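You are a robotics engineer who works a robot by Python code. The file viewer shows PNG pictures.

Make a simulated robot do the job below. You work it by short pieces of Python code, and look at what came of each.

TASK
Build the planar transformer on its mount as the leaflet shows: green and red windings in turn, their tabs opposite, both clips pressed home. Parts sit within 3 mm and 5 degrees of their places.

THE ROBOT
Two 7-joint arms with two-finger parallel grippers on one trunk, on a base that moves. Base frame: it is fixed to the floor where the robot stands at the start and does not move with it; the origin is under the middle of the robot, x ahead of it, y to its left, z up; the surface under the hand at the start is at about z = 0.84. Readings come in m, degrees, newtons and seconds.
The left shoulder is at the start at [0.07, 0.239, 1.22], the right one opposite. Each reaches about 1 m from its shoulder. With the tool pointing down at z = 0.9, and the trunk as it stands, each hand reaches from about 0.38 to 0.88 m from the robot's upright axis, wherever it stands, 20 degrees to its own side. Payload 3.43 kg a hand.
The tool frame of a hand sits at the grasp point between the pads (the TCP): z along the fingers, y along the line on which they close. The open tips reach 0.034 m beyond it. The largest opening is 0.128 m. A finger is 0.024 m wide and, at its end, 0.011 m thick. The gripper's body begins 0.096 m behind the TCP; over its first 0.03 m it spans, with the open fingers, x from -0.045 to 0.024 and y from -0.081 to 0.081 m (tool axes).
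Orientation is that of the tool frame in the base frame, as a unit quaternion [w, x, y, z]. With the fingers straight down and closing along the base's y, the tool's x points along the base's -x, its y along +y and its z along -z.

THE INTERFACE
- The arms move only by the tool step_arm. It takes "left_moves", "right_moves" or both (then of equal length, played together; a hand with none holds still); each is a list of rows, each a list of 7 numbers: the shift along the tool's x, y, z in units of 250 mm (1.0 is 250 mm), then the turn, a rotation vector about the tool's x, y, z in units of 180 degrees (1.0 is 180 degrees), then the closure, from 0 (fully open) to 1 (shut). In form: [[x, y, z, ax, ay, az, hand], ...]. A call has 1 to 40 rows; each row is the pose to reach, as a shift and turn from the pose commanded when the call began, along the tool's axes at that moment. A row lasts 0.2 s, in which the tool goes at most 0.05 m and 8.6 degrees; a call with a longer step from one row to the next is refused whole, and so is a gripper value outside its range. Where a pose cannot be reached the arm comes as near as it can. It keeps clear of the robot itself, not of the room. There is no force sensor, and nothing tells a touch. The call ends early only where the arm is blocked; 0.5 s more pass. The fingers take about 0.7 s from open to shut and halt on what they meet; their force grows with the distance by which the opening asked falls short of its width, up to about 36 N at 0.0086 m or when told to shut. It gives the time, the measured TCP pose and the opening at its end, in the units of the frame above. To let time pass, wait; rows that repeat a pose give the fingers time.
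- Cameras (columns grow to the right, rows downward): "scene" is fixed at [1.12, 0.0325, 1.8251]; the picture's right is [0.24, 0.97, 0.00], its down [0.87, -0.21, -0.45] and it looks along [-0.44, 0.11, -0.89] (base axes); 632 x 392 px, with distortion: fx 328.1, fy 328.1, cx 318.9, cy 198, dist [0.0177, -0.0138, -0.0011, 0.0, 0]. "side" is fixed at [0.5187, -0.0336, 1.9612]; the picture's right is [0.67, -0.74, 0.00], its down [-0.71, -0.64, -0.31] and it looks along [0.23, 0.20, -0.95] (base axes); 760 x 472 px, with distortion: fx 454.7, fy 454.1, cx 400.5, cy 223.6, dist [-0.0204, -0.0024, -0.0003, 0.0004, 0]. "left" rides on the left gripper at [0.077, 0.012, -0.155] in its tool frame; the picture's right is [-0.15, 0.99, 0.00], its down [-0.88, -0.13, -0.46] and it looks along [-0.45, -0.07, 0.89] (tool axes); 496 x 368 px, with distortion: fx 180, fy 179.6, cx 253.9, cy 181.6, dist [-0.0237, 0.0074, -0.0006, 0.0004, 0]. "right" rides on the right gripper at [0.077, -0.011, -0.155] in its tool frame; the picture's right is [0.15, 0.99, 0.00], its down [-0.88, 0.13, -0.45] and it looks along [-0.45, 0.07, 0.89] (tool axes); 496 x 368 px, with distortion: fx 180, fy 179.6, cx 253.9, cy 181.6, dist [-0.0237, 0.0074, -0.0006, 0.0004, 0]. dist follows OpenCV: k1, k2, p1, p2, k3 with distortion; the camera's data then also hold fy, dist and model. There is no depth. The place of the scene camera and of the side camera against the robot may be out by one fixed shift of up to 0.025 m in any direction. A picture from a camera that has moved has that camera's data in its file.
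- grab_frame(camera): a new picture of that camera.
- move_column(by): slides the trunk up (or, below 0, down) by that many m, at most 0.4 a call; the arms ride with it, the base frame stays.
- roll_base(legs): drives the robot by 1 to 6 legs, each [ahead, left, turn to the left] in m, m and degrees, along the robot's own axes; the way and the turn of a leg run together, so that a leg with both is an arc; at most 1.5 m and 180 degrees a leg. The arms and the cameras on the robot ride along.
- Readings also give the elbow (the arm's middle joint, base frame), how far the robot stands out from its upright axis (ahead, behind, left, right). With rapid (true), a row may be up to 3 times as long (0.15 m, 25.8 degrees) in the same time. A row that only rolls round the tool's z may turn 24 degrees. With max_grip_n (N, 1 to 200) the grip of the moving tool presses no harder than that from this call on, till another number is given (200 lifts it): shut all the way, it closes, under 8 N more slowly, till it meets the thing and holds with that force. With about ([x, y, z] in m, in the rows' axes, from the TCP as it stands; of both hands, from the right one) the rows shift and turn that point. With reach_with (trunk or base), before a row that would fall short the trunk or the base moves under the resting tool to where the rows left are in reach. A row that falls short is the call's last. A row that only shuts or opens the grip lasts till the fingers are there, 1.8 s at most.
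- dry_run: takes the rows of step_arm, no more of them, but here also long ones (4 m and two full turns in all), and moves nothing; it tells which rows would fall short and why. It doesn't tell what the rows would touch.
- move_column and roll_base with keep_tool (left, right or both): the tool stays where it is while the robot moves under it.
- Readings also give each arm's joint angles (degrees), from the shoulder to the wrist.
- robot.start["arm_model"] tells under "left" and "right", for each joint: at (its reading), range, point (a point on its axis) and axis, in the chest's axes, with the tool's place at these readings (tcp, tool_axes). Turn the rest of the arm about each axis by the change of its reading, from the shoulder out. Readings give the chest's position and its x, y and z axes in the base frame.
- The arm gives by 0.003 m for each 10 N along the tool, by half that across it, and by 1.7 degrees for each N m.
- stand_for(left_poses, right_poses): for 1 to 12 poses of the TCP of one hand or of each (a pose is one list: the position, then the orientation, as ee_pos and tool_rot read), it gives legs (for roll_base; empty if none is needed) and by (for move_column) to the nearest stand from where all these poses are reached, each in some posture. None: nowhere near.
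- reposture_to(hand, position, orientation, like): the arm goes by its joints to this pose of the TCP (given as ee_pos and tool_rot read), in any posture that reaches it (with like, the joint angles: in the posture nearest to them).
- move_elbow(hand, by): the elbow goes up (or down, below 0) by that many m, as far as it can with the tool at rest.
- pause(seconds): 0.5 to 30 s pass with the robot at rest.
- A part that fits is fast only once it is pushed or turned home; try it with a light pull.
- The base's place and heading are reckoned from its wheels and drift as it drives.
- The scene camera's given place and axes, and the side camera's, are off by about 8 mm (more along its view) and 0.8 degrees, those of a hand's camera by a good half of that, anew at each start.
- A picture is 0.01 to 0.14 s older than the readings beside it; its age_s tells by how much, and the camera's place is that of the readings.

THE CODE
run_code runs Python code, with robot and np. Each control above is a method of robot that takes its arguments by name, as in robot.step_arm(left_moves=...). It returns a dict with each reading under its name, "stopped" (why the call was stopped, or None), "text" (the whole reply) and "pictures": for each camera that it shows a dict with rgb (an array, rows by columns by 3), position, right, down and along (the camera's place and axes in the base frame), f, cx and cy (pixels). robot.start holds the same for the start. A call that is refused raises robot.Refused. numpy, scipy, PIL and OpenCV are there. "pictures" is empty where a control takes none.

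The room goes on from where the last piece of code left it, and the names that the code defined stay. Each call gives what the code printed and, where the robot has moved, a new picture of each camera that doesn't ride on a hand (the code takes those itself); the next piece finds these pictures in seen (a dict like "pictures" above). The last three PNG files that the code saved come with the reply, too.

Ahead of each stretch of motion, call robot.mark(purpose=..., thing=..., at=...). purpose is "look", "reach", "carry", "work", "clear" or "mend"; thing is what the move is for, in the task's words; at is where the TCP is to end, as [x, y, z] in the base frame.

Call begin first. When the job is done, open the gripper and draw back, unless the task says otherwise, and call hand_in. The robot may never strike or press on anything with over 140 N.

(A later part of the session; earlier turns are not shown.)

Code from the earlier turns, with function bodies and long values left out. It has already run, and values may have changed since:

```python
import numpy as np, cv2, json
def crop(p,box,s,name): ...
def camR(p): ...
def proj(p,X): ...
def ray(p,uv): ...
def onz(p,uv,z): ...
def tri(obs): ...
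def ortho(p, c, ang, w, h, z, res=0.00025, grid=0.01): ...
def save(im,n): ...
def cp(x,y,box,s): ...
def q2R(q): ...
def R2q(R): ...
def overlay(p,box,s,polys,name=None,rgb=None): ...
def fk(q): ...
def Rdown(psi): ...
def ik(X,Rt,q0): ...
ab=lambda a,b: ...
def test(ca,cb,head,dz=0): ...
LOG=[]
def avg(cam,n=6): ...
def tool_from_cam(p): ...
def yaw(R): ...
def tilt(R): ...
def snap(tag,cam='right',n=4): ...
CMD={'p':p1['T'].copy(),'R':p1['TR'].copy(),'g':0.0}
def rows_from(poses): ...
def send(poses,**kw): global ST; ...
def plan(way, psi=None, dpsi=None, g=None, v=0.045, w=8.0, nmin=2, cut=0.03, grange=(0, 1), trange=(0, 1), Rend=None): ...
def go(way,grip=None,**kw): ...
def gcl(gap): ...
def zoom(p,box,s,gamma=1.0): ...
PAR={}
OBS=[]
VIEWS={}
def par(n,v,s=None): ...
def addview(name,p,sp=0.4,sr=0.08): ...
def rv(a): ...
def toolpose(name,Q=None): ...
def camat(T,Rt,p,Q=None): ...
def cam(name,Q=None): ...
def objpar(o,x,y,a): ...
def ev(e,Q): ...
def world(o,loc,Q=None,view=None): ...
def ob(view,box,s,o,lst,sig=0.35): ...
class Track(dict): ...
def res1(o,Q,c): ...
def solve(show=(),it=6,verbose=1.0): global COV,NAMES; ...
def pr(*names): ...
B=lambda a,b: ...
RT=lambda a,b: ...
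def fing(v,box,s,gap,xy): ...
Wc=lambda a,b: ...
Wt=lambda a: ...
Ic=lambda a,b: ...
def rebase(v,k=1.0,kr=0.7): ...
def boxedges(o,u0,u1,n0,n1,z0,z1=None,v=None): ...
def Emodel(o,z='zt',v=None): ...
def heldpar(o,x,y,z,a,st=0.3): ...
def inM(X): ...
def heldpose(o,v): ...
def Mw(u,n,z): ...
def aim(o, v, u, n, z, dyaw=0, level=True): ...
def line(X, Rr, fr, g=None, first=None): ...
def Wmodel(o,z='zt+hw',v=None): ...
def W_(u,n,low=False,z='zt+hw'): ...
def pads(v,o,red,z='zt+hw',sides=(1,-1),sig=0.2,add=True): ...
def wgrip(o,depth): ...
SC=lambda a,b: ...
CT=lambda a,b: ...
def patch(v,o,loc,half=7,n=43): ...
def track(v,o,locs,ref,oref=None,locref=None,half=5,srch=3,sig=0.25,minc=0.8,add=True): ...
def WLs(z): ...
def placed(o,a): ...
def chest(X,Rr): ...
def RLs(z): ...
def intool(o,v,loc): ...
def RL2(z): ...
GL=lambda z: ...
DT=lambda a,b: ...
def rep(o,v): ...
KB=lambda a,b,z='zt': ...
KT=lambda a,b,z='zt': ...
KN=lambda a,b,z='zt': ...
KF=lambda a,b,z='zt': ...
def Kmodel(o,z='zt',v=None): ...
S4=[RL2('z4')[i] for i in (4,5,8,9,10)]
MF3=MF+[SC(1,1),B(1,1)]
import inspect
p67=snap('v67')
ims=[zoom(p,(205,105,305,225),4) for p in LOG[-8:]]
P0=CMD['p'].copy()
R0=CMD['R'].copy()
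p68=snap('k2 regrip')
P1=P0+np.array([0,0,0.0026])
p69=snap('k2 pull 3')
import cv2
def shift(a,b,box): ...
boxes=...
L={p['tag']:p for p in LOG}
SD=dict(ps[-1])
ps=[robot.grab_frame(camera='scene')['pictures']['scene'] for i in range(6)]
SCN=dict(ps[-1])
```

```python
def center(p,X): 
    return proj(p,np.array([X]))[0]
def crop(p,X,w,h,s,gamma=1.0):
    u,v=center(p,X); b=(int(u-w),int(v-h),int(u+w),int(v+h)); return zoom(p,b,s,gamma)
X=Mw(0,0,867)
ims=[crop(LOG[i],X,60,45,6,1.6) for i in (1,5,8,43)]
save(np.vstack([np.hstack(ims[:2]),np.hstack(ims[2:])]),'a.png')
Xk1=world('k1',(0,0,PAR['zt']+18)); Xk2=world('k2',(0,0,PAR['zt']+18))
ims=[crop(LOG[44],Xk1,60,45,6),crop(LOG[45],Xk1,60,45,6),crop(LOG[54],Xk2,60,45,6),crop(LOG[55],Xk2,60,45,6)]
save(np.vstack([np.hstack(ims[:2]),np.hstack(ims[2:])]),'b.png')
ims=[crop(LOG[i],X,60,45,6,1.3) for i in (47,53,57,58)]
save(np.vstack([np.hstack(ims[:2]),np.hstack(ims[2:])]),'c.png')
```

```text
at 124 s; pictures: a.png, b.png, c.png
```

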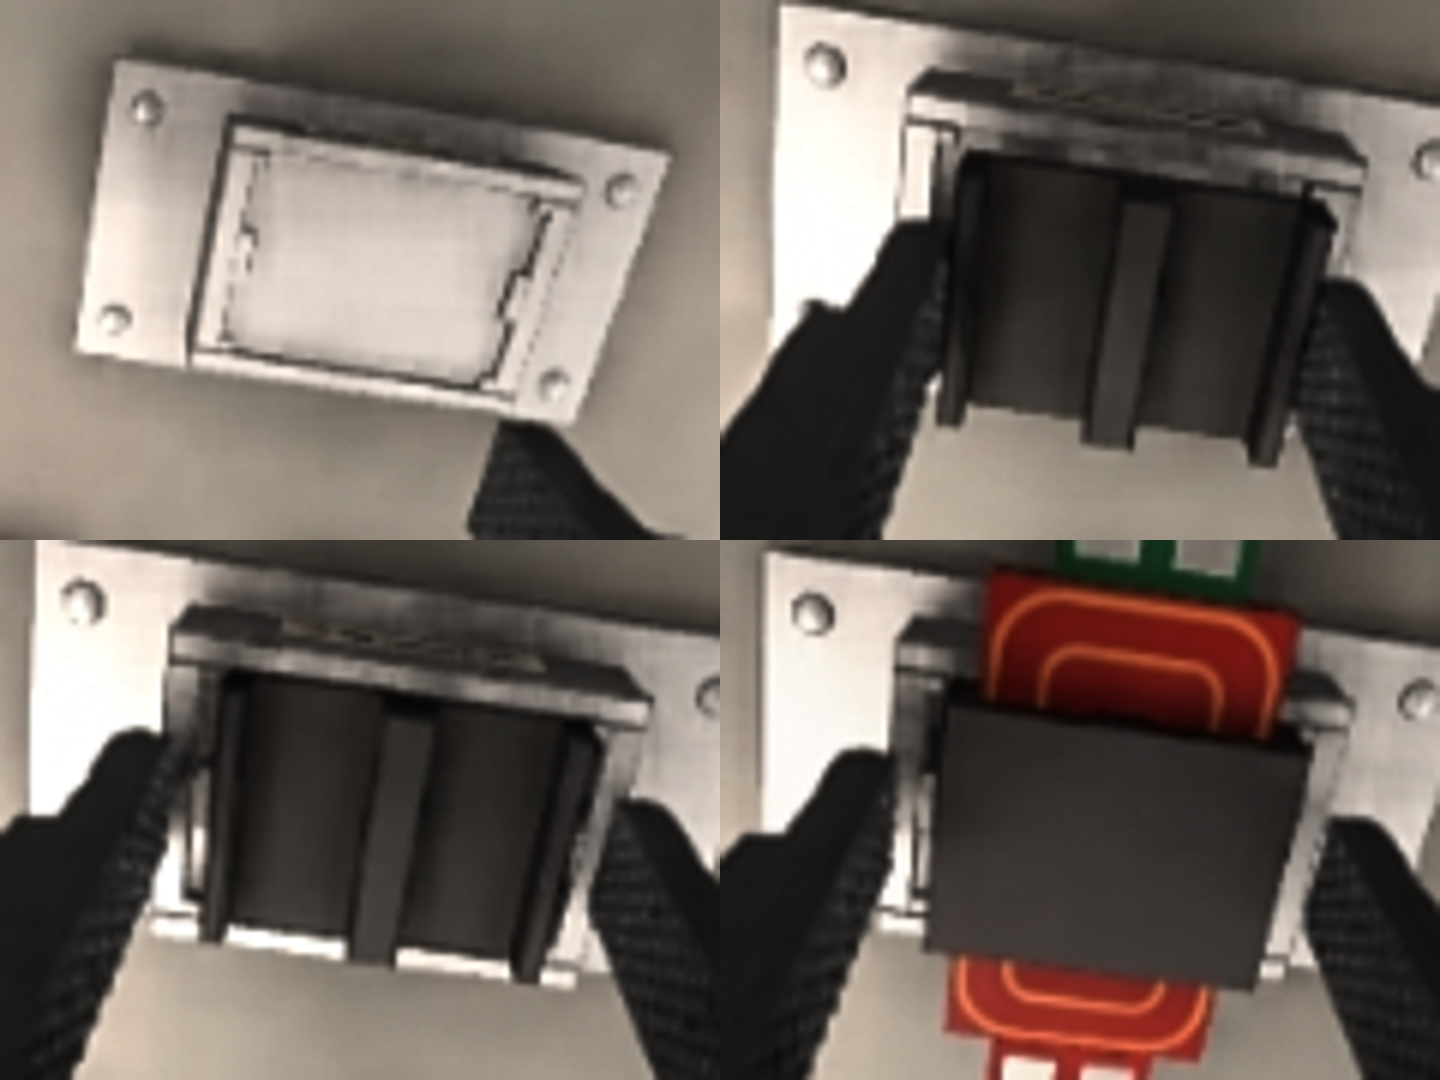

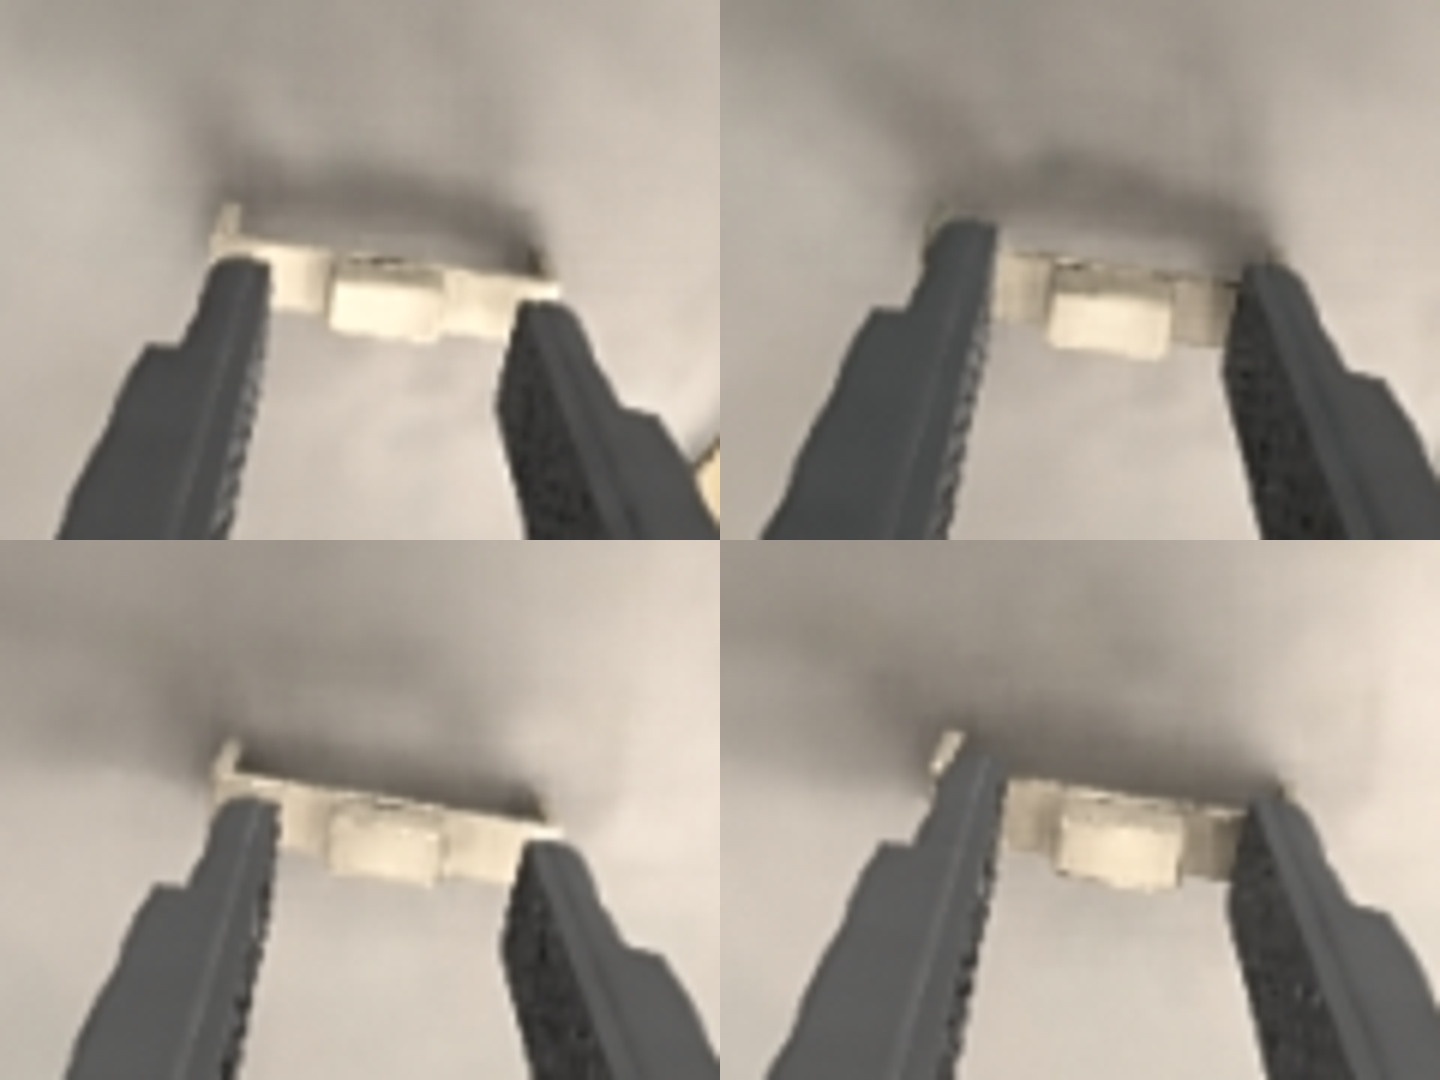

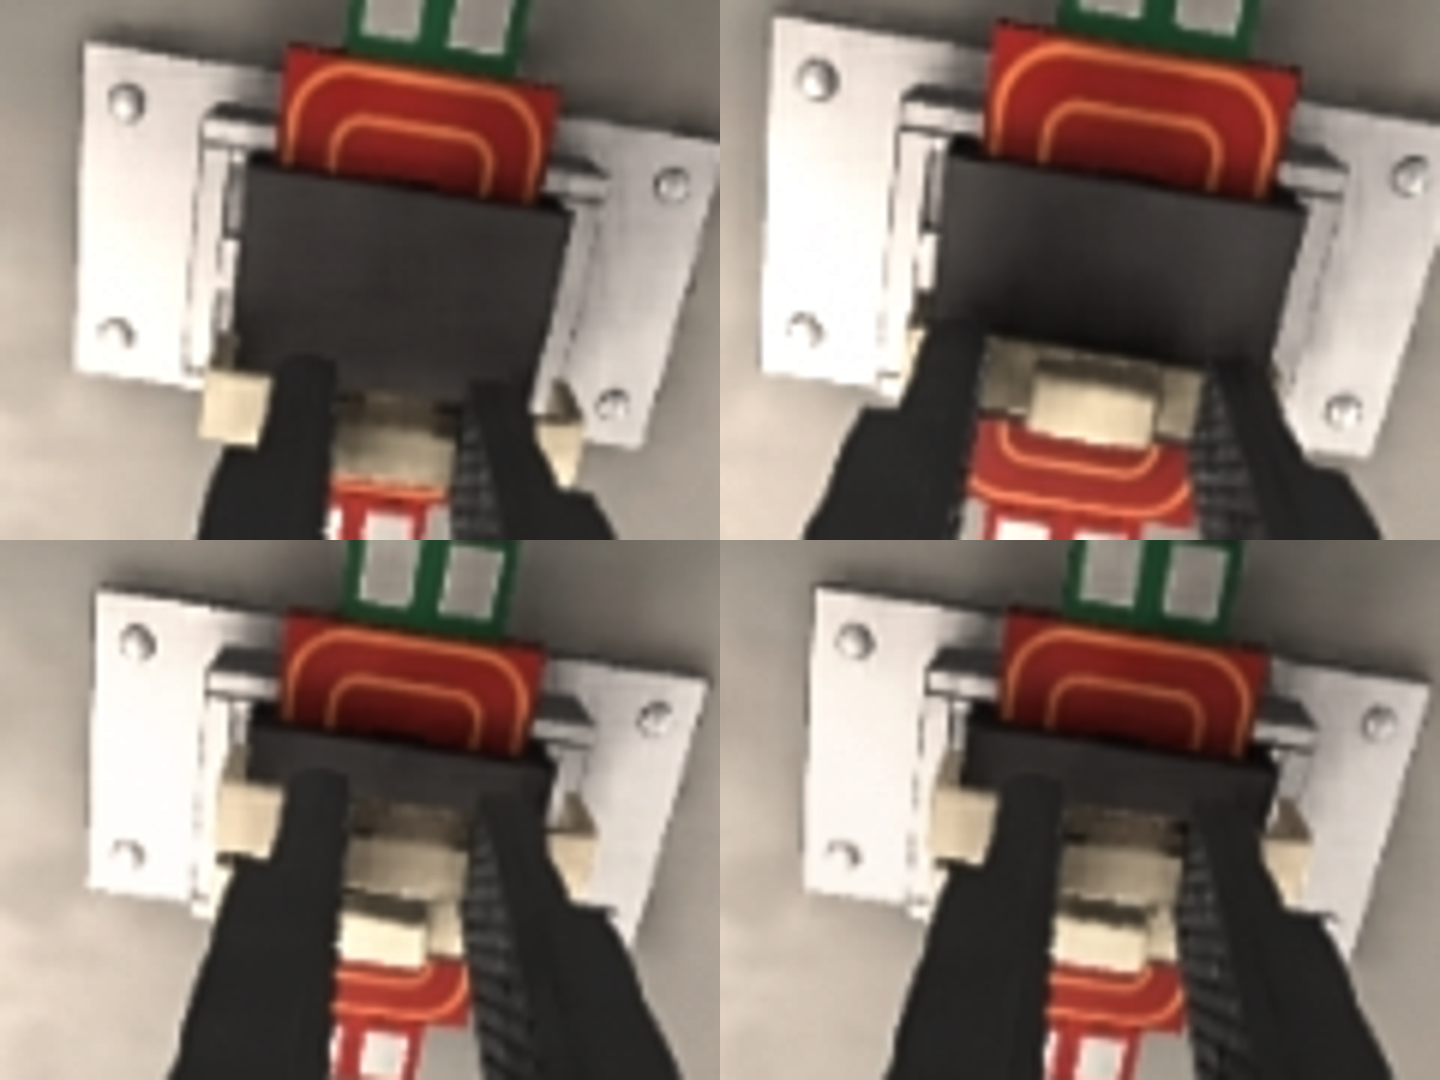

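```python
def shiftm(a,b,box,mask=None):
    A=cv2.cvtColor(a['rgb'],cv2.COLOR_RGB2GRAY).astype(np.float32); B=cv2.cvtColor(b['rgb'],cv2.COLOR_RGB2GRAY).astype(np.float32)
    x0,y0,x1,y1=box
    W=np.array([[1,0,x0],[0,1,y0]],np.float32)
    cc,W=cv2.findTransformECC(A[y0:y1,x0:x1],B,W,cv2.MOTION_TRANSLATION,(3,100,1e-6),None,1)
    return [round(float(W[0,2]-x0),2),round(float(W[1,2]-y0),2)]
for i in range(56,69):
    o={}
    for k,bx in {'knob':(250,163,266,179),'barL':(224,163,235,175),'barR':(283,166,291,181),'finger':(234,178,250,200)}.items():
        try: o[k]=shiftm(LOG[60],LOG[i],bx)
        except Exception as e: o[k]=None
    print(i,LOG[i]['tag'],o)
for v in ['v%d'%i for i in range(48,67)]:
    T,R=toolpose(v); print(v,VIEWS[v]['p']['tag'],inM(T).round(2),tilt(R),round(yaw(R),2),sum(o['v']==v for o in OBS))
ims=[zoom(LOG[i],(215,145,300,200),5,0.9) for i in (46,48,49,50,51,52,56,58,59,60,63,68)]
save(np.vstack([np.hstack(ims[i:i+3]) for i in (0,3,6,9)]),'a.png')
```

```text
56 k2 gripped {'knob': None, 'barL': [0.71, 1.21], 'barR': [-0.27, -0.55], 'finger': [0.11, -0.07]}
57 k2 above {'knob': [0.39, 0.29], 'barL': [0.25, -0.38], 'barR': [0.19, 0.12], 'finger': [0.82, -9.38]}
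58 k2 at top {'knob': [0.14, 0.23], 'barL': [0.48, -0.08], 'barR': [0.17, 0.08], 'finger': [0.79, -9.73]}
59 k2 at rim {'knob': [0.13, -0.02], 'barL': [-0.91, -0.26], 'barR': [0.08, 0.06], 'finger': [0.31, -3.22]}
60 k2 in {'knob': [0.0, 0.0], 'barL': [0.0, 0.0], 'barR': [0.0, 0.0], 'finger': [0.0, 0.0]}
61 k2 press {'knob': [0.1, -0.01], 'barL': [-0.03, -0.08], 'barR': [-0.07, -0.06], 'finger': [0.06, -0.03]}
62 k2 pull {'knob': [0.06, 0.01], 'barL': [-0.38, -0.2], 'barR': [0.02, 0.04], 'finger': [0.29, -2.3]}
63 k2 press 2 {'knob': [0.01, -0.05], 'barL': [-0.58, -0.15], 'barR': [-0.12, -0.14], 'finger': [-0.04, 0.5]}
64 k2 pull 2 {'knob': [0.11, 0.04], 'barL': [-0.59, -0.1], 'barR': [-0.08, -0.12], 'finger': [0.01, 0.36]}
65 k2 released {'knob': [-3.65, -0.52], 'barL': [-9.02, -0.61], 'barR': None, 'finger': [-3.16, -0.25]}
66 v67 {'knob': [-3.66, -0.53], 'barL': [-8.99, -0.6], 'barR': None, 'finger': [-3.2, -0.28]}
67 k2 regrip {'knob': [-0.69, 0.42], 'barL': [-0.54, 0.41], 'barR': [-0.0, 0.16], 'finger': [-0.09, 0.55]}
68 k2 pull 3 {'knob': [-0.09, 0.59], 'barL': [-0.5, 0.36], 'barR': [-0.12, 0.17], 'finger': [0.07, -0.34]}
v48 k1 above [ -2.7   13.52 950.7 ] [0.02 0.01] -140.4 27
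v49 k1 at top [3.4000e-01 1.2760e+01 9.4737e+02] [ 0.07 -0.05] -139.89 16
v50 k1 at rim [-2.1000e-01  1.2220e+01  9.3002e+02] [ 0.05 -0.09] -139.87 17
v51 k1 in [-3.2000e-01  1.2550e+01  9.2555e+02] [ 0.11 -0.07] -139.89 17
v52 k1 press [-1.7000e-01  1.2590e+01  9.2561e+02] [ 0.08 -0.05] -139.85 17
v53 k1 pull [8.0000e-02 1.2650e+01 9.2584e+02] [ 0.06 -0.03] -139.85 15
v54 k1 released [6.600e-01 1.417e+01 9.274e+02] [0.12 0.1 ] -139.9 23
v55 above k2 [388.76 333.91 920.87] [-0.29  0.13] 123.42 7
v56 at k2 [387.21 333.28 899.73] [ 0.02 -0.01] 122.44 0
v57 k2 gripped [386.36 332.04 899.18] [-0.02  0.22] 122.5 6
v58 k2 above [ -2.03 -16.19 950.32] [0.25 0.05] -140.33 19
v59 k2 at top [ -1.26 -14.37 948.28] [ 0.38 -0.09] -139.87 14
v60 k2 at rim [-5.5000e-01 -1.3510e+01  9.3019e+02] [ 0.31 -0.08] -139.83 13
v61 k2 in [-3.6000e-01 -1.4920e+01  9.2493e+02] [ 0.24 -0.13] -140.32 11
v62 k2 press [-2.9000e-01 -1.4930e+01  9.2478e+02] [ 0.29 -0.05] -140.33 13
v63 k2 pull [-2.4000e-01 -1.4490e+01  9.2998e+02] [ 0.44 -0.08] -140.28 12
v64 k2 press 2 [-4.300e-01 -1.525e+01  9.247e+02] [0.03 0.09] -139.87 13
v65 k2 pull 2 [-2.6000e-01 -1.5220e+01  9.2529e+02] [-0.22  0.04] -139.95 13
v66 k2 released [-4.5000e-01 -1.5550e+01  9.2632e+02] [-0.2  0.1] -139.98 13
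at 124 s; pictures: a.png
```

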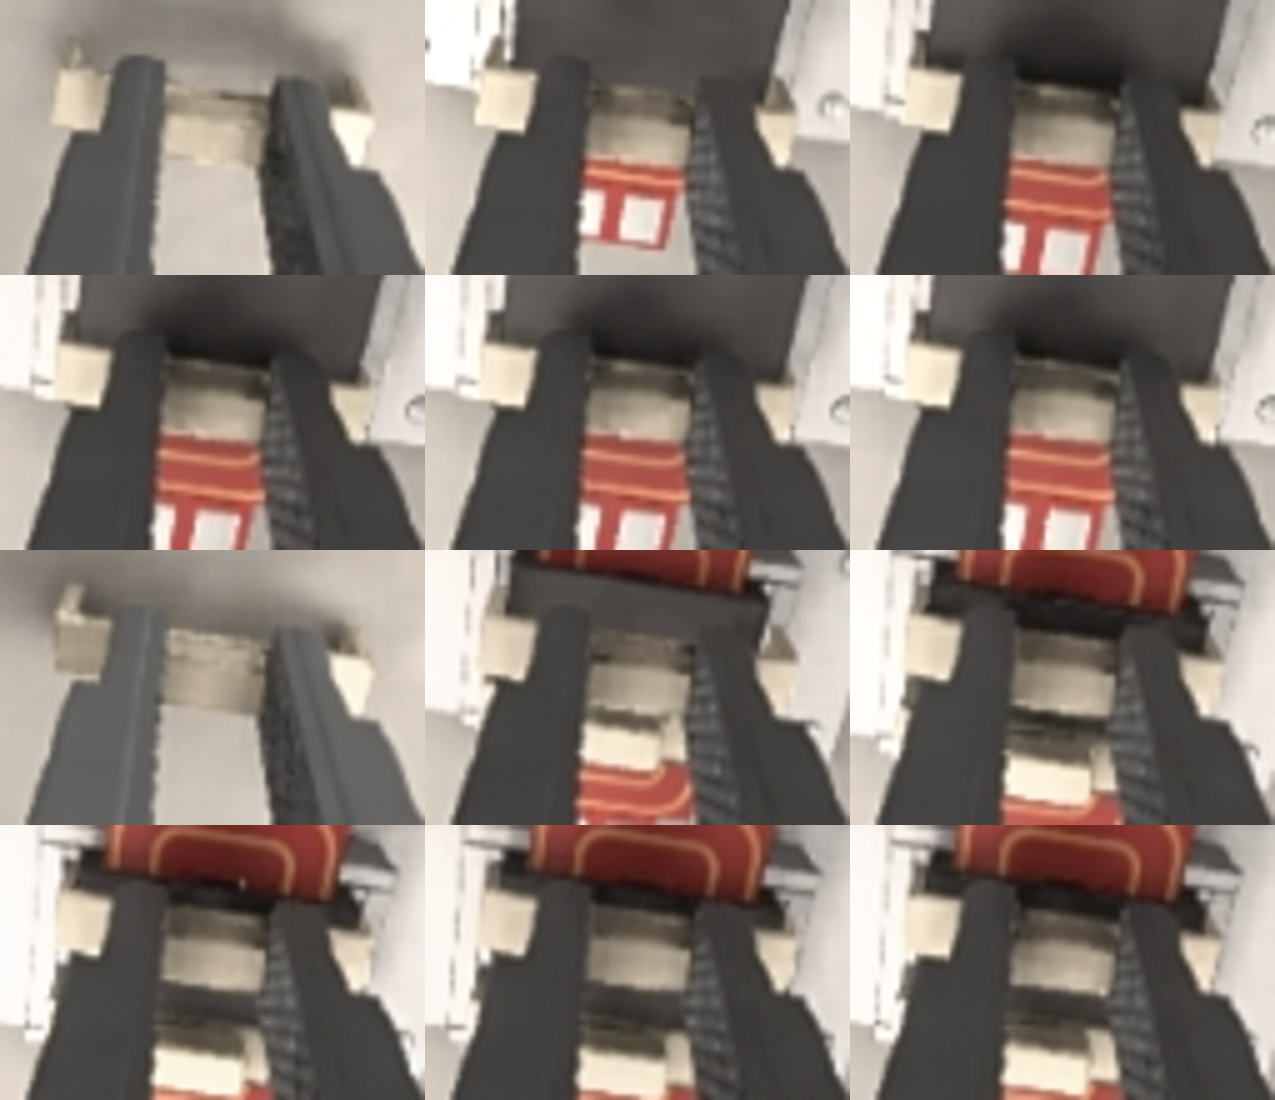

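```python
addview('v68',p68,0.6); addview('v69',p69,0.6)
for v in ('v68','v69'):
    track(v,'M',MF3,'v65'); track(v,'s4',S4,'v65',sig=.25)
solve([],verbose=2.5,it=3)
for v in ('v64','v66','v68','v69'):
    T,R=toolpose(v); print(v,inM(T).round(2),tilt(R),round(yaw(R),2)); rep('hk2',v)
print('cmd',inM(CMD['p']).round(2),tilt(CMD['R']),yaw(CMD['R']))
```

```text
track v68 M [(-0.26, -0.52, 0.93), (-0.19, -0.65, 0.82), (-0.27, -0.48, 0.95), (-0.38, -0.54, 0.94), (-0.35, -0.5, 0.97), (-0.06, -0.73, 0.95), (-0.28, -0.5, 0.9), (0.12, -0.94, 0.94)]
track v68 s4 [(0.54, 0.67, 0.98), (0.31, 0.57, 0.98), (0.36, 0.47, 0.98), (0.36, 0.61, 0.98), (1.03, 0.8, 0.88)]
track v69 M [(-0.54, 0.53, 0.94), (-0.91, 0.43, 0.88), (-0.67, 0.31, 0.94), (-1.13, 0.3, 0.97), (-0.51, 0.56, 0.98), (-1.01, 0.42, 0.97), (-0.77, 0.67, 0.83), (-1.01, 0.61, 0.94)]
track v69 s4 [(0.74, -0.46, 0.99), (1.02, -0.44, 0.99), (0.84, -0.52, 0.99), (0.98, -0.49, 0.99), (0.98, -0.26, 0.93)]
rms 0.22 1272

v64 [-4.4000e-01 -1.5250e+01  9.2471e+02] [0.03 0.09] -139.87
held in mount frame [-6.2000e-01 -1.4350e+01  8.6386e+02] yaw 0.08 tilt [-0.17 -0.19] | core [-0.24  0.41] -0.13 top 879.11
v66 [-4.7000e-01 -1.5550e+01  9.2633e+02] [-0.2  0.1] -139.98
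held in mount frame [-8.1000e-01 -1.4830e+01  8.6548e+02] yaw -0.03 tilt [ 0.06 -0.2 ] | core [-0.24  0.41] -0.13 top 879.11
v68 [-5.4000e-01 -1.6000e+01  9.2628e+02] [-0.18 -0.17] -139.96
held in mount frame [-6.5000e-01 -1.5450e+01  8.6542e+02] yaw -0.01 tilt [0.04 0.07] | core [-0.24  0.41] -0.13 top 879.11
v69 [-7.7000e-01 -1.6170e+01  9.2898e+02] [-0.03 -0.37] -139.98
held in mount frame [-6.2000e-01 -1.5630e+01  8.6813e+02] yaw -0.02 tilt [-0.11  0.26] | core [-0.24  0.41] -0.13 top 879.11
cmd [  1.7 -15.2 930.2] [-0.58 -0.03] -139.6916389755881
at 124 s; pictures: none, as the robot has not moved
```

```python
robot.mark(purpose='mend',thing='second clip',at=[0.575,0.227,0.926])
en=(Mw(0,1,0)-Mw(0,0,0))*1000; eu=(Mw(1,0,0)-Mw(0,0,0))*1000
Pb=CMD['p']+en*0.0007+eu*0.0002
def atz(z): return np.array([Pb[0],Pb[1],z])
r=send([(atz(z),R0,1.0) for z in (0.927,0.9235,0.920,0.9165,0.9135,0.9135,0.9135)],max_grip_n=200)
p70=snap('k2 press 3')
addview('v70',p70,0.6); track('v70','M',MF3,'v65'); track('v70','s4',S4,'v65',sig=.25)
solve([],verbose=2.5,it=3)
T,R=toolpose('v70'); print(inM(T).round(2),tilt(R),round(yaw(R),2))
for k,bx in {'knob':(250,163,266,179),'barL':(224,163,235,175),'barR':(283,166,291,181),'tab':(244,111,286,140),'redtab':(244,205,262,222)}.items():
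    print(k,'vs press 2',shiftm(LOG[63],p70,bx),'vs regrip',shiftm(p68,p70,bx))
save(np.hstack([zoom(p,(205,105,305,225),5) for p in (LOG[63],p68,p70)]),'a.png')
```

```text
t 125.7 stopped None cmd [0.5772 0.2261 0.9135] read [0.575, 0.2267, 0.9273] gap 0.0225
k2 press 3 # 69 read [0.575  0.2267 0.9273] cam-> [0.5742 0.2263 0.9272] yaw -140.01/-139.89 tilt [-0.25  0.03] [-0.21 -0.05] gap 0.0225 q [80.7, 29.0, -89.4, 120.7, -98.9, 90.6, -77.3]
track v70 M [(0.02, -0.09, 0.89), (-0.22, -0.16, 0.88), (0.43, 0.05, 0.94), (-0.59, -0.24, 0.97), (0.12, -0.07, 0.95), (-0.01, -0.22, 0.95), (-0.07, 0.16, 0.87), ('x', 0.79)]
track v70 s4 [(-0.02, 0.05, 0.98), (0.23, -0.0, 0.99), (0.02, 0.04, 0.98), (0.16, -0.0, 0.98), (0.94, 0.41, 0.84)]
rms 0.22 1284

[ 5.0000e-02 -1.6030e+01  9.2676e+02] [-0.24  0.  ] -139.96
knob vs press 2 [-1.31, 0.43] vs regrip [-0.4, 0.0]
barL vs press 2 [0.31, 0.58] vs regrip [0.31, 0.02]
barR vs press 2 [0.03, 0.33] vs regrip [-0.05, 0.05]
tab vs press 2 [0.0, 0.52] vs regrip [0.35, -0.07]
redtab vs press 2 [0.33, -0.06] vs regrip [0.37, -0.18]
at 126 s; pictures: scene, side, a.png
```

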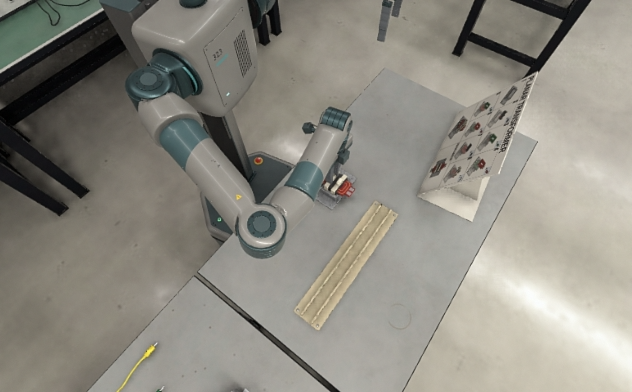

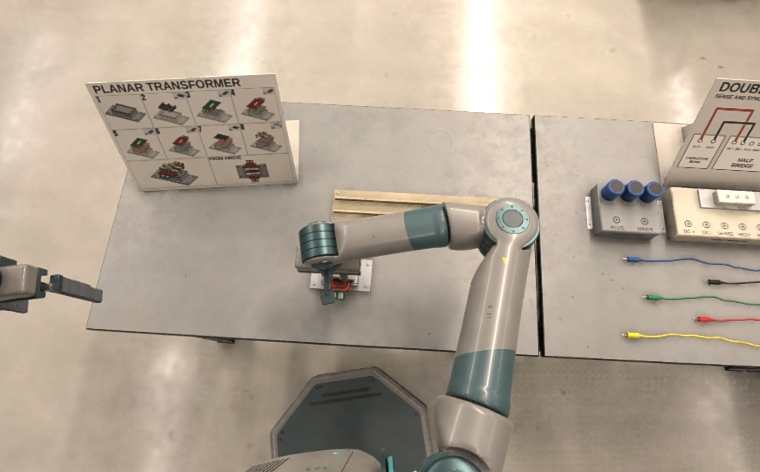

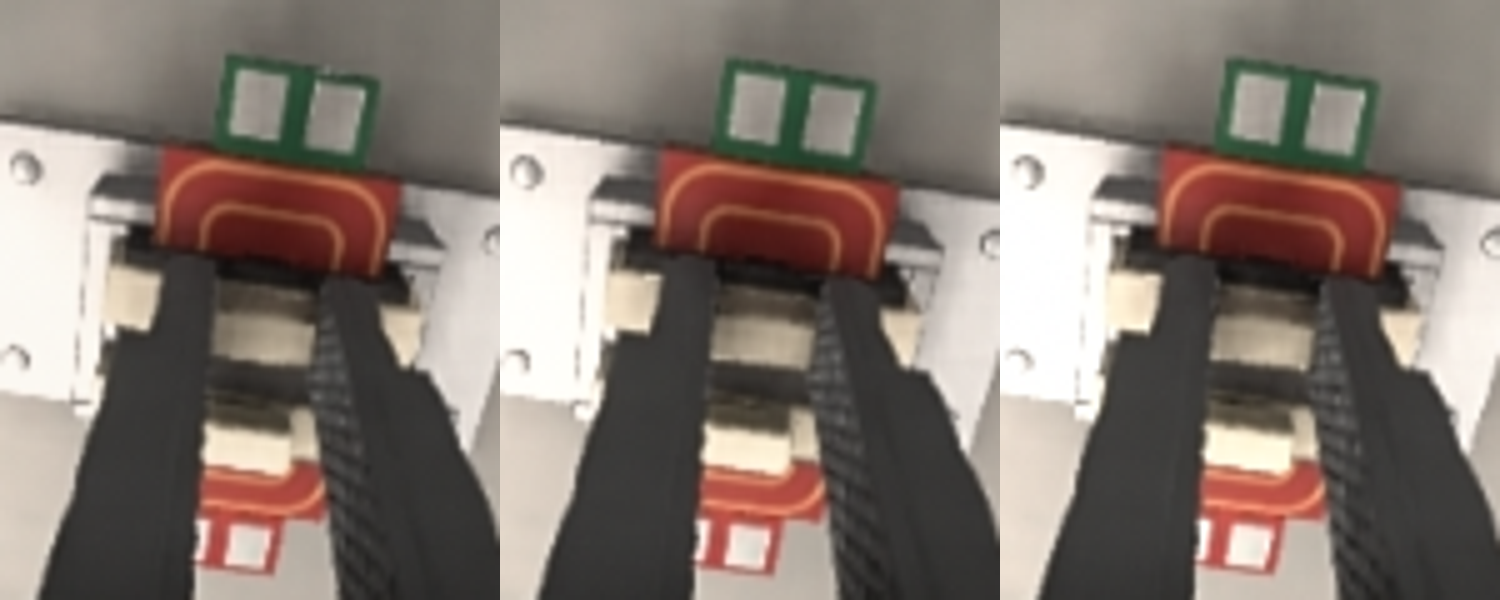

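```python
robot.mark(purpose='work',thing='second clip',at=[0.575,0.227,0.930])
r=send([(atz(z),R0,1.0) for z in (0.920,0.9265)])
r=send([(atz(z),R0,1.0) for z in (0.9265,0.9265,0.9285,0.9305)],max_grip_n=2)
p71=snap('k2 pull 4')
addview('v71',p71,0.6); track('v71','M',MF3,'v65'); track('v71','s4',S4,'v65',sig=.25)
solve([],verbose=2.5,it=3)
T,R=toolpose('v71'); print(inM(T).round(2),tilt(R),round(yaw(R),2))
for k,bx in {'knob':(250,163,266,179),'barL':(224,163,235,175),'barR':(283,166,291,181),'tab':(244,111,286,140),'redtab':(244,205,262,222),'knob1':(247,186,266,202)}.items():
    try: print(k,'vs press 3',shiftm(p70,p71,bx))
    except Exception as e: print(k,None)
save(np.hstack([zoom(p,(215,135,300,215),8) for p in (p70,p71)]),'a.png')
```

```text
t 126.4 stopped None cmd [0.5772 0.2261 0.9265] read [0.575, 0.2266, 0.9273] gap 0.0225
t 127.4 stopped None cmd [0.5772 0.2261 0.9305] read [0.5753, 0.2268, 0.9273] gap 0.0235
k2 pull 4 # 70 read [0.5753 0.2268 0.9273] cam-> [0.5748 0.2268 0.9268] yaw -140.01/-139.83 tilt [-0.75 -0.27] [-0.71 -0.24] gap 0.0235 q [80.7, 29.3, -89.2, 121.2, -98.4, 90.5, -77.2]
track v71 M [(0.13, 0.3, 0.94), (-0.17, 0.01, 0.86), (0.43, 0.26, 0.97), (-0.44, -0.02, 0.95), (0.04, 0.08, 0.96), (0.03, -0.08, 0.95), (0.09, 0.33, 0.87), (0.52, 0.46, 0.92)]
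track v71 s4 [(0.12, -0.12, 0.98), (0.08, 0.04, 0.99), (0.15, -0.02, 0.97), (0.07, 0.0, 0.98), (0.48, -0.11, 0.84)]
rms 0.219 1297

[ 1.0000e-01 -1.5660e+01  9.2656e+02] [-0.77 -0.24] -139.93
knob vs press 3 [0.23, -0.03]
barL vs press 3 [-0.27, 0.05]
barR vs press 3 [0.4, 0.03]
tab vs press 3 [-0.08, 0.1]
redtab vs press 3 [-0.36, 0.39]
knob1 vs press 3 [0.04, 0.11]
at 127 s; pictures: scene, side, a.png
```

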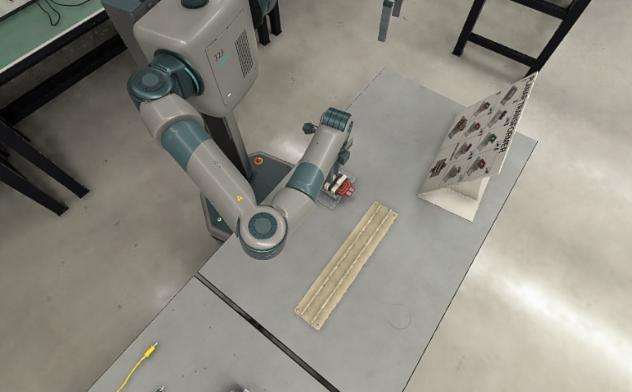

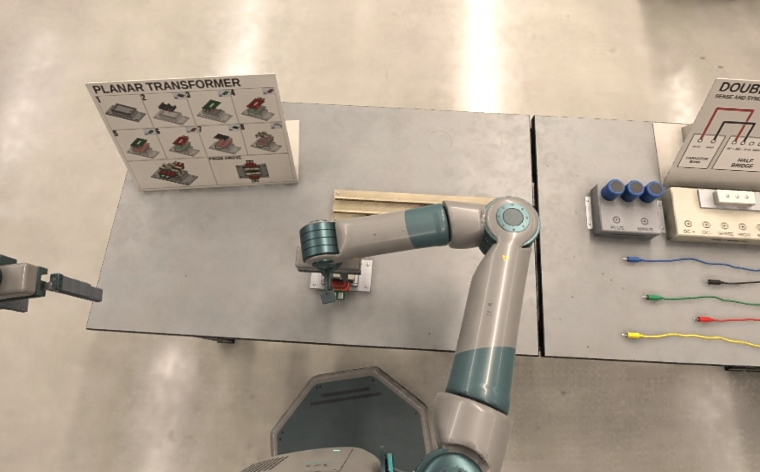

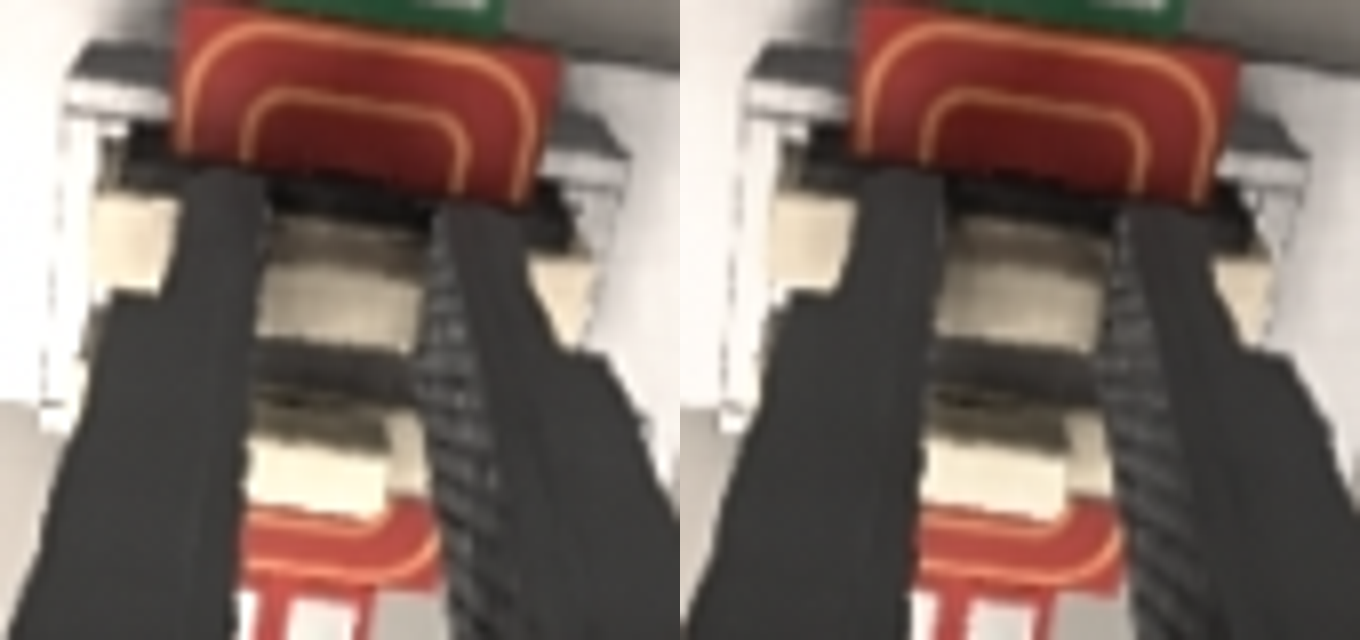

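```python
robot.mark(purpose='clear',thing='second clip',at=[0.575,0.227,0.9305])
r=send([(atz(0.9305),R0,gcl(0.040))],max_grip_n=200)
p72=snap('k2 released 2')
addview('v72',p72,0.6); track('v72','M',MF3,'v66'); track('v72','s4',S4,'v66',sig=.25)
solve([],verbose=2.5,it=3)
T,R=toolpose('v72'); print(inM(T).round(2),tilt(R),round(yaw(R),2))
for k,bx in {'tab':(244,111,286,140),'redtab':(238,205,260,222)}.items():
    try: print(k,'vs pull 4',shiftm(p71,p72,bx))
    except Exception as e: print(k,None)
for k,bx in {'knob2':(244,163,271,181),'knob1':(240,183,267,202),'tab':(244,111,286,140),'redtab':(233,205,264,222)}.items():
    try: print(k,'vs released 1',shiftm(p67,p72,bx))
    except Exception as e: print(k,None)
save(np.hstack([zoom(p,(215,135,300,225),8) for p in (p67,p72)]),'a.png')
```

```text
t 128.2 stopped None cmd [0.5772 0.2261 0.9305] read [0.5755, 0.2274, 0.9308] gap 0.0396
k2 released 2 # 71 read [0.5755 0.2274 0.9308] cam-> [0.5758 0.2273 0.93  ] yaw -140.01/-139.94 tilt [-0.15  0.07] [-0.15  0.13] gap 0.0396 q [81.1, 29.1, -89.1, 121.5, -98.6, 90.9, -76.7]
track v72 M [(0.15, 0.43, 0.97), (-0.05, 0.26, 0.8), (0.05, 0.33, 0.96), (-0.04, 0.37, 0.95), (-0.03, 0.37, 0.96), (0.3, 0.11, 0.89), (-0.12, 0.28, 0.88), (0.15, 0.64, 0.91)]
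track v72 s4 [(-0.04, -0.23, 0.98), (-0.03, -0.28, 0.99), (-0.02, -0.25, 0.98), (-0.05, -0.34, 0.98), (-1.02, -0.51, 0.84)]
rms 0.219 1310

[-1.6000e-01 -1.5190e+01  9.3028e+02] [-0.15  0.08] -140.01
tab vs pull 4 [-0.08, -1.57]
redtab None
knob2 vs released 1 [0.24, -1.6]
knob1 vs released 1 [0.51, -1.89]
tab vs released 1 [0.3, -0.9]
redtab vs released 1 [0.43, -1.88]
at 128 s; pictures: scene, side, a.png
```

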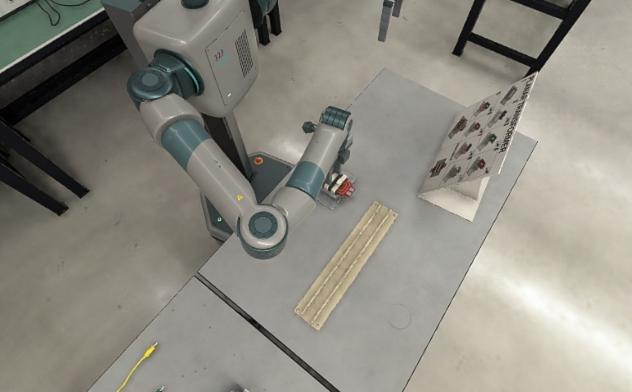

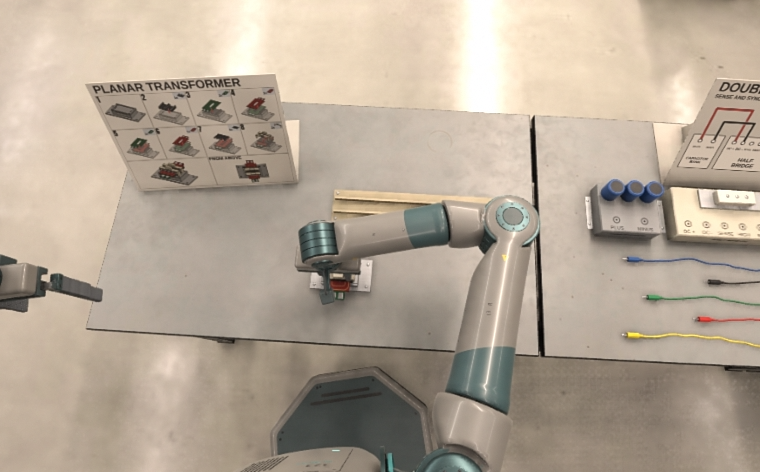

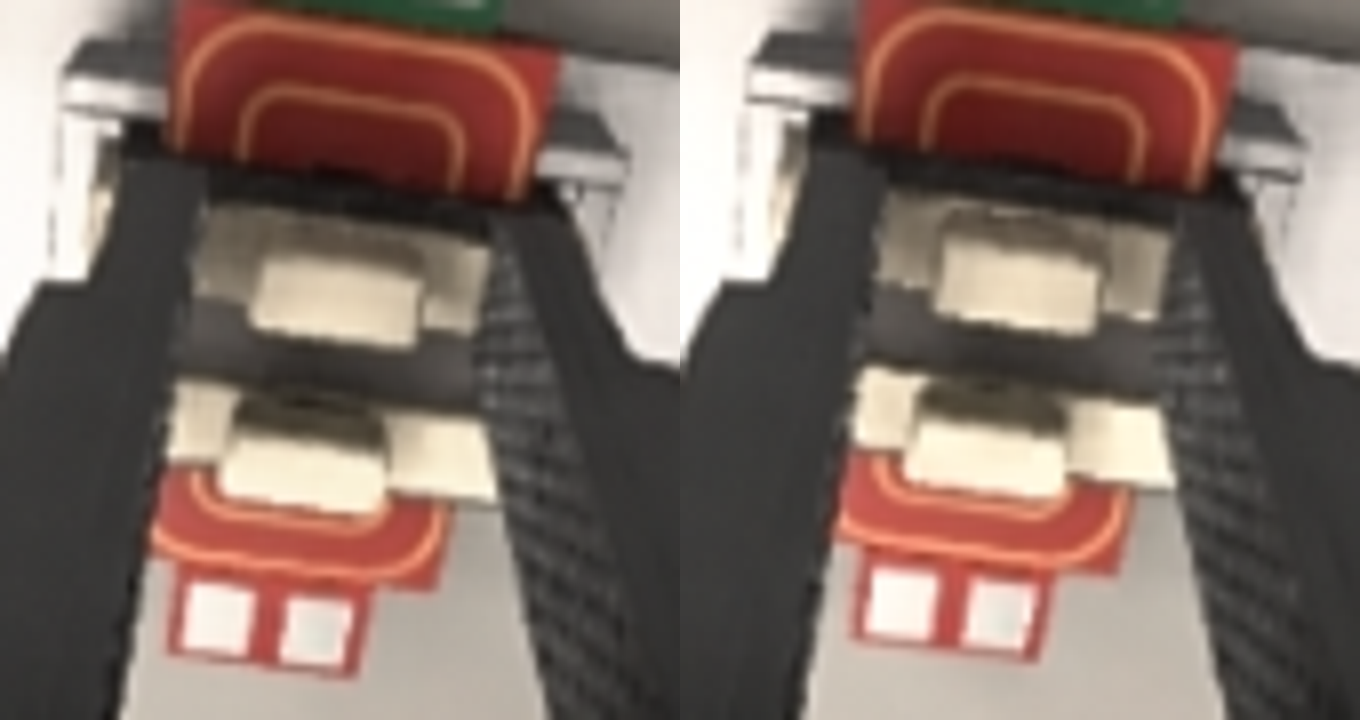

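```python
import linecache
fn=inspect.getsourcefile(shiftm) or shiftm.__code__.co_filename
print(fn, send.__code__.co_filename)
pre=fn[:6]
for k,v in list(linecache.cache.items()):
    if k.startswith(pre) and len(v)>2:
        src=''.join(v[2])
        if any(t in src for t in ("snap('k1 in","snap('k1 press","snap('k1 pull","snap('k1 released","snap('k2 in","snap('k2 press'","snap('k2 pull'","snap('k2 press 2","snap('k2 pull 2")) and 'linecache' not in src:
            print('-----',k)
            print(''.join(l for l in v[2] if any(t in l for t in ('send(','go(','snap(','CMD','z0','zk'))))
```

```text
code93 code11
at 128 s; pictures: none, as the robot has not moved
```

```python
c=CMD['p'].copy()
end=np.r_[c[:2],1.07]-en*0.03
poses=plan([np.r_[c[:2],0.985],end],g=0.0,v=0.035,grange=(0.25,0.95),cut=0.025)
print(robot.dry_run(right_moves=rows_from(poses))['text'][:400])
print([(np.round(p[0],3).tolist(),round(p[2],2)) for p in poses])
robot.mark(purpose='clear',thing='planar transformer',at=[float(x) for x in end])
r=send(poses)
p73=snap('final')
addview('v73',p73,0.6); track('v73','M',MF3,'v72'); track('v73','s4',S4,'v72',sig=.25)
solve([],verbose=2.5,it=3)
X=Mw(0,0,875); u,v=center(p73,X); box=(int(u-50),int(v-45),int(u+50),int(v+45))
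a=zoom(p73,box,8)
save(a,'a.png')
ps=[robot.grab_frame(camera='scene')['pictures']['scene'] for i in range(6)]
SCN=dict(ps[-1]); SCN['rgb']=np.mean([q['rgb'] for q in ps],0).round().astype(np.uint8)
ps=[robot.grab_frame(camera='side')['pictures']['side'] for i in range(6)]
SD=dict(ps[-1]); SD['rgb']=np.mean([q['rgb'] for q in ps],0).round().astype(np.uint8)
save(np.hstack([zoom(SCN,(305,155,365,215),12),zoom(SD,(302,232,382,312),9)]),'b.png')
```

```text
every row is in reach
[([0.577, 0.226, 0.941], 0.69), ([0.577, 0.226, 0.963], 0.69), ([0.575, 0.224, 0.989], np.float64(0.53)), ([0.569, 0.219, 1.015], np.float64(0.35)), ([0.562, 0.214, 1.04], np.float64(0.17)), ([0.557, 0.209, 1.06], np.float64(0.02)), ([0.554, 0.207, 1.07], 0.0)]
t 130.0 stopped None cmd [0.5541 0.2069 1.07  ] read [0.5516, 0.2074, 1.0692] gap 0.1277
final # 72 read [0.5516 0.2074 1.0692] cam-> [0.5525 0.2075 1.0683] yaw -140.12/-139.99 tilt [0.47 0.05] [0.46 0.15] gap 0.1277 q [93.9, 27.5, -80.8, 125.9, -81.2, 97.2, -69.7]
track v73 M [(0.73, 0.63, 0.85), ('x', 0.68), ('x', 0.72), (0.53, -0.24, 0.9), (0.71, 0.09, 0.84), (-0.27, -0.29, 0.88), (0.6, 0.07, 0.85), ('x', 0.62)]
track v73 s4 [(-0.6, -0.17, 0.88), (-0.27, -0.31, 0.87), (-0.57, 0.06, 0.85), (-0.42, -0.19, 0.91), (-0.52, 0.2, 0.81)]
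rms 0.218 1320
at 130 s; pictures: scene, side, a.png, b.png
```

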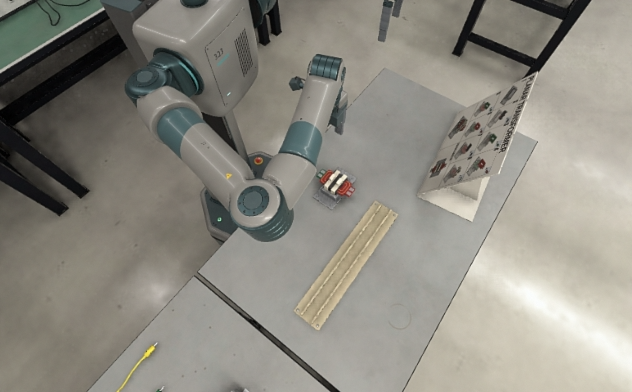

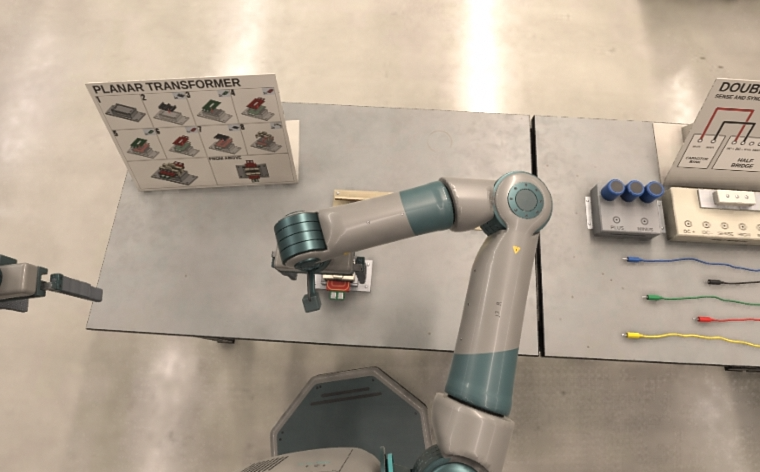

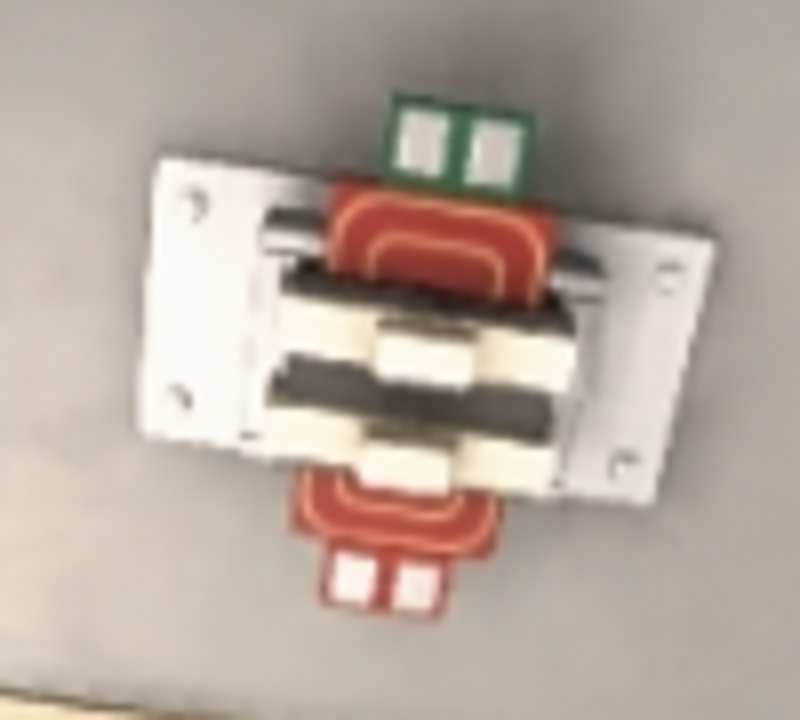

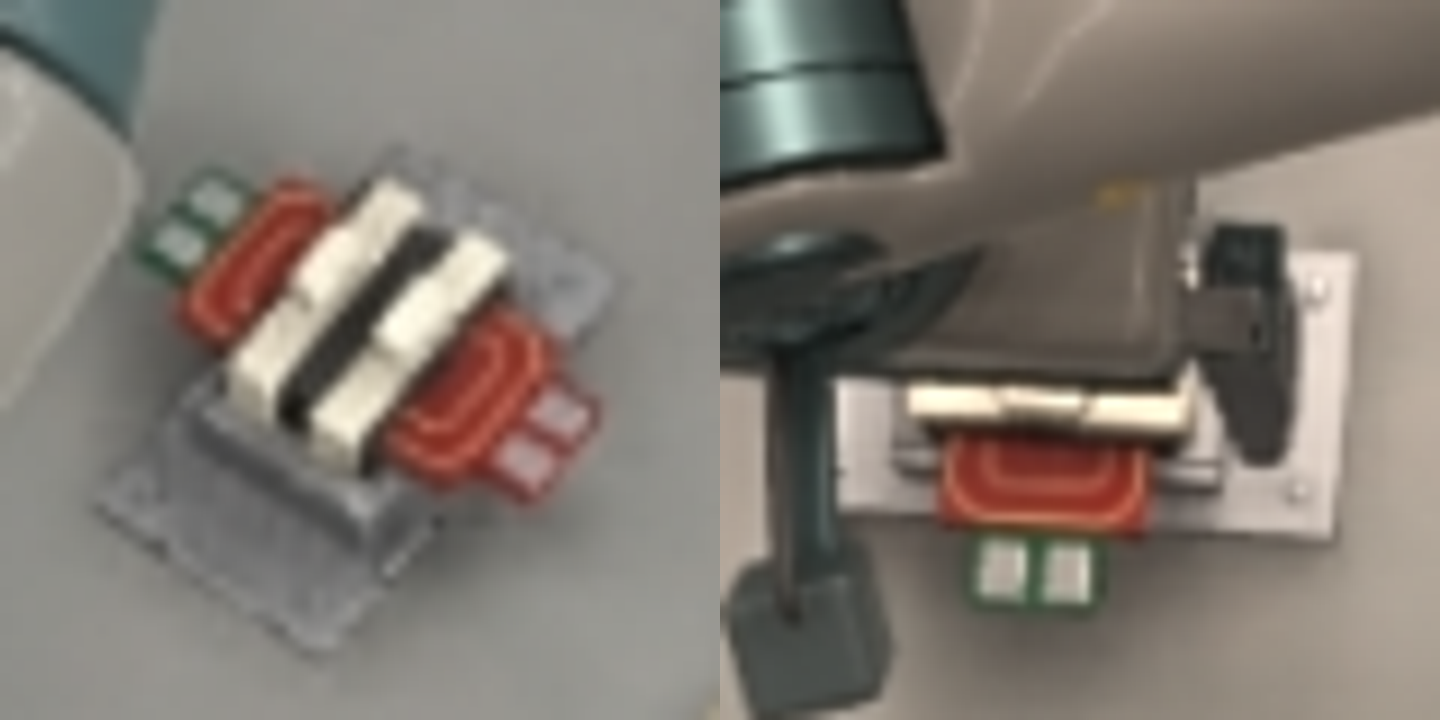

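```python
def clipedges(n0,zf):
    out=[]
    for L_,W_,H_ in ((PAR['KL'],PAR['KW'],PAR['KH']),(PAR['BL'],PAR['BW'],PAR['BH'])):
        out.append([Mw(a*L_,n0+b*W_,zf+H_) for a,b in ((1,1),(1,-1),(-1,-1),(-1,1))])
    return out
polys=clipedges(14,864.3)+clipedges(-14,864.3)
a=overlay(cam('v73') if 'rgb' in cam('v73') else p73,(box[0]+15,box[1]+20,box[2]-15,box[3]-15),11,polys,rgb=p73['rgb'])
b=overlay(cam('v72') if 'rgb' in cam('v72') else p72,(220,150,290,205),11,polys,rgb=p72['rgb'])
save(np.hstack([a,b]),'a.png')
```

```text
at 130 s; pictures: a.png
```

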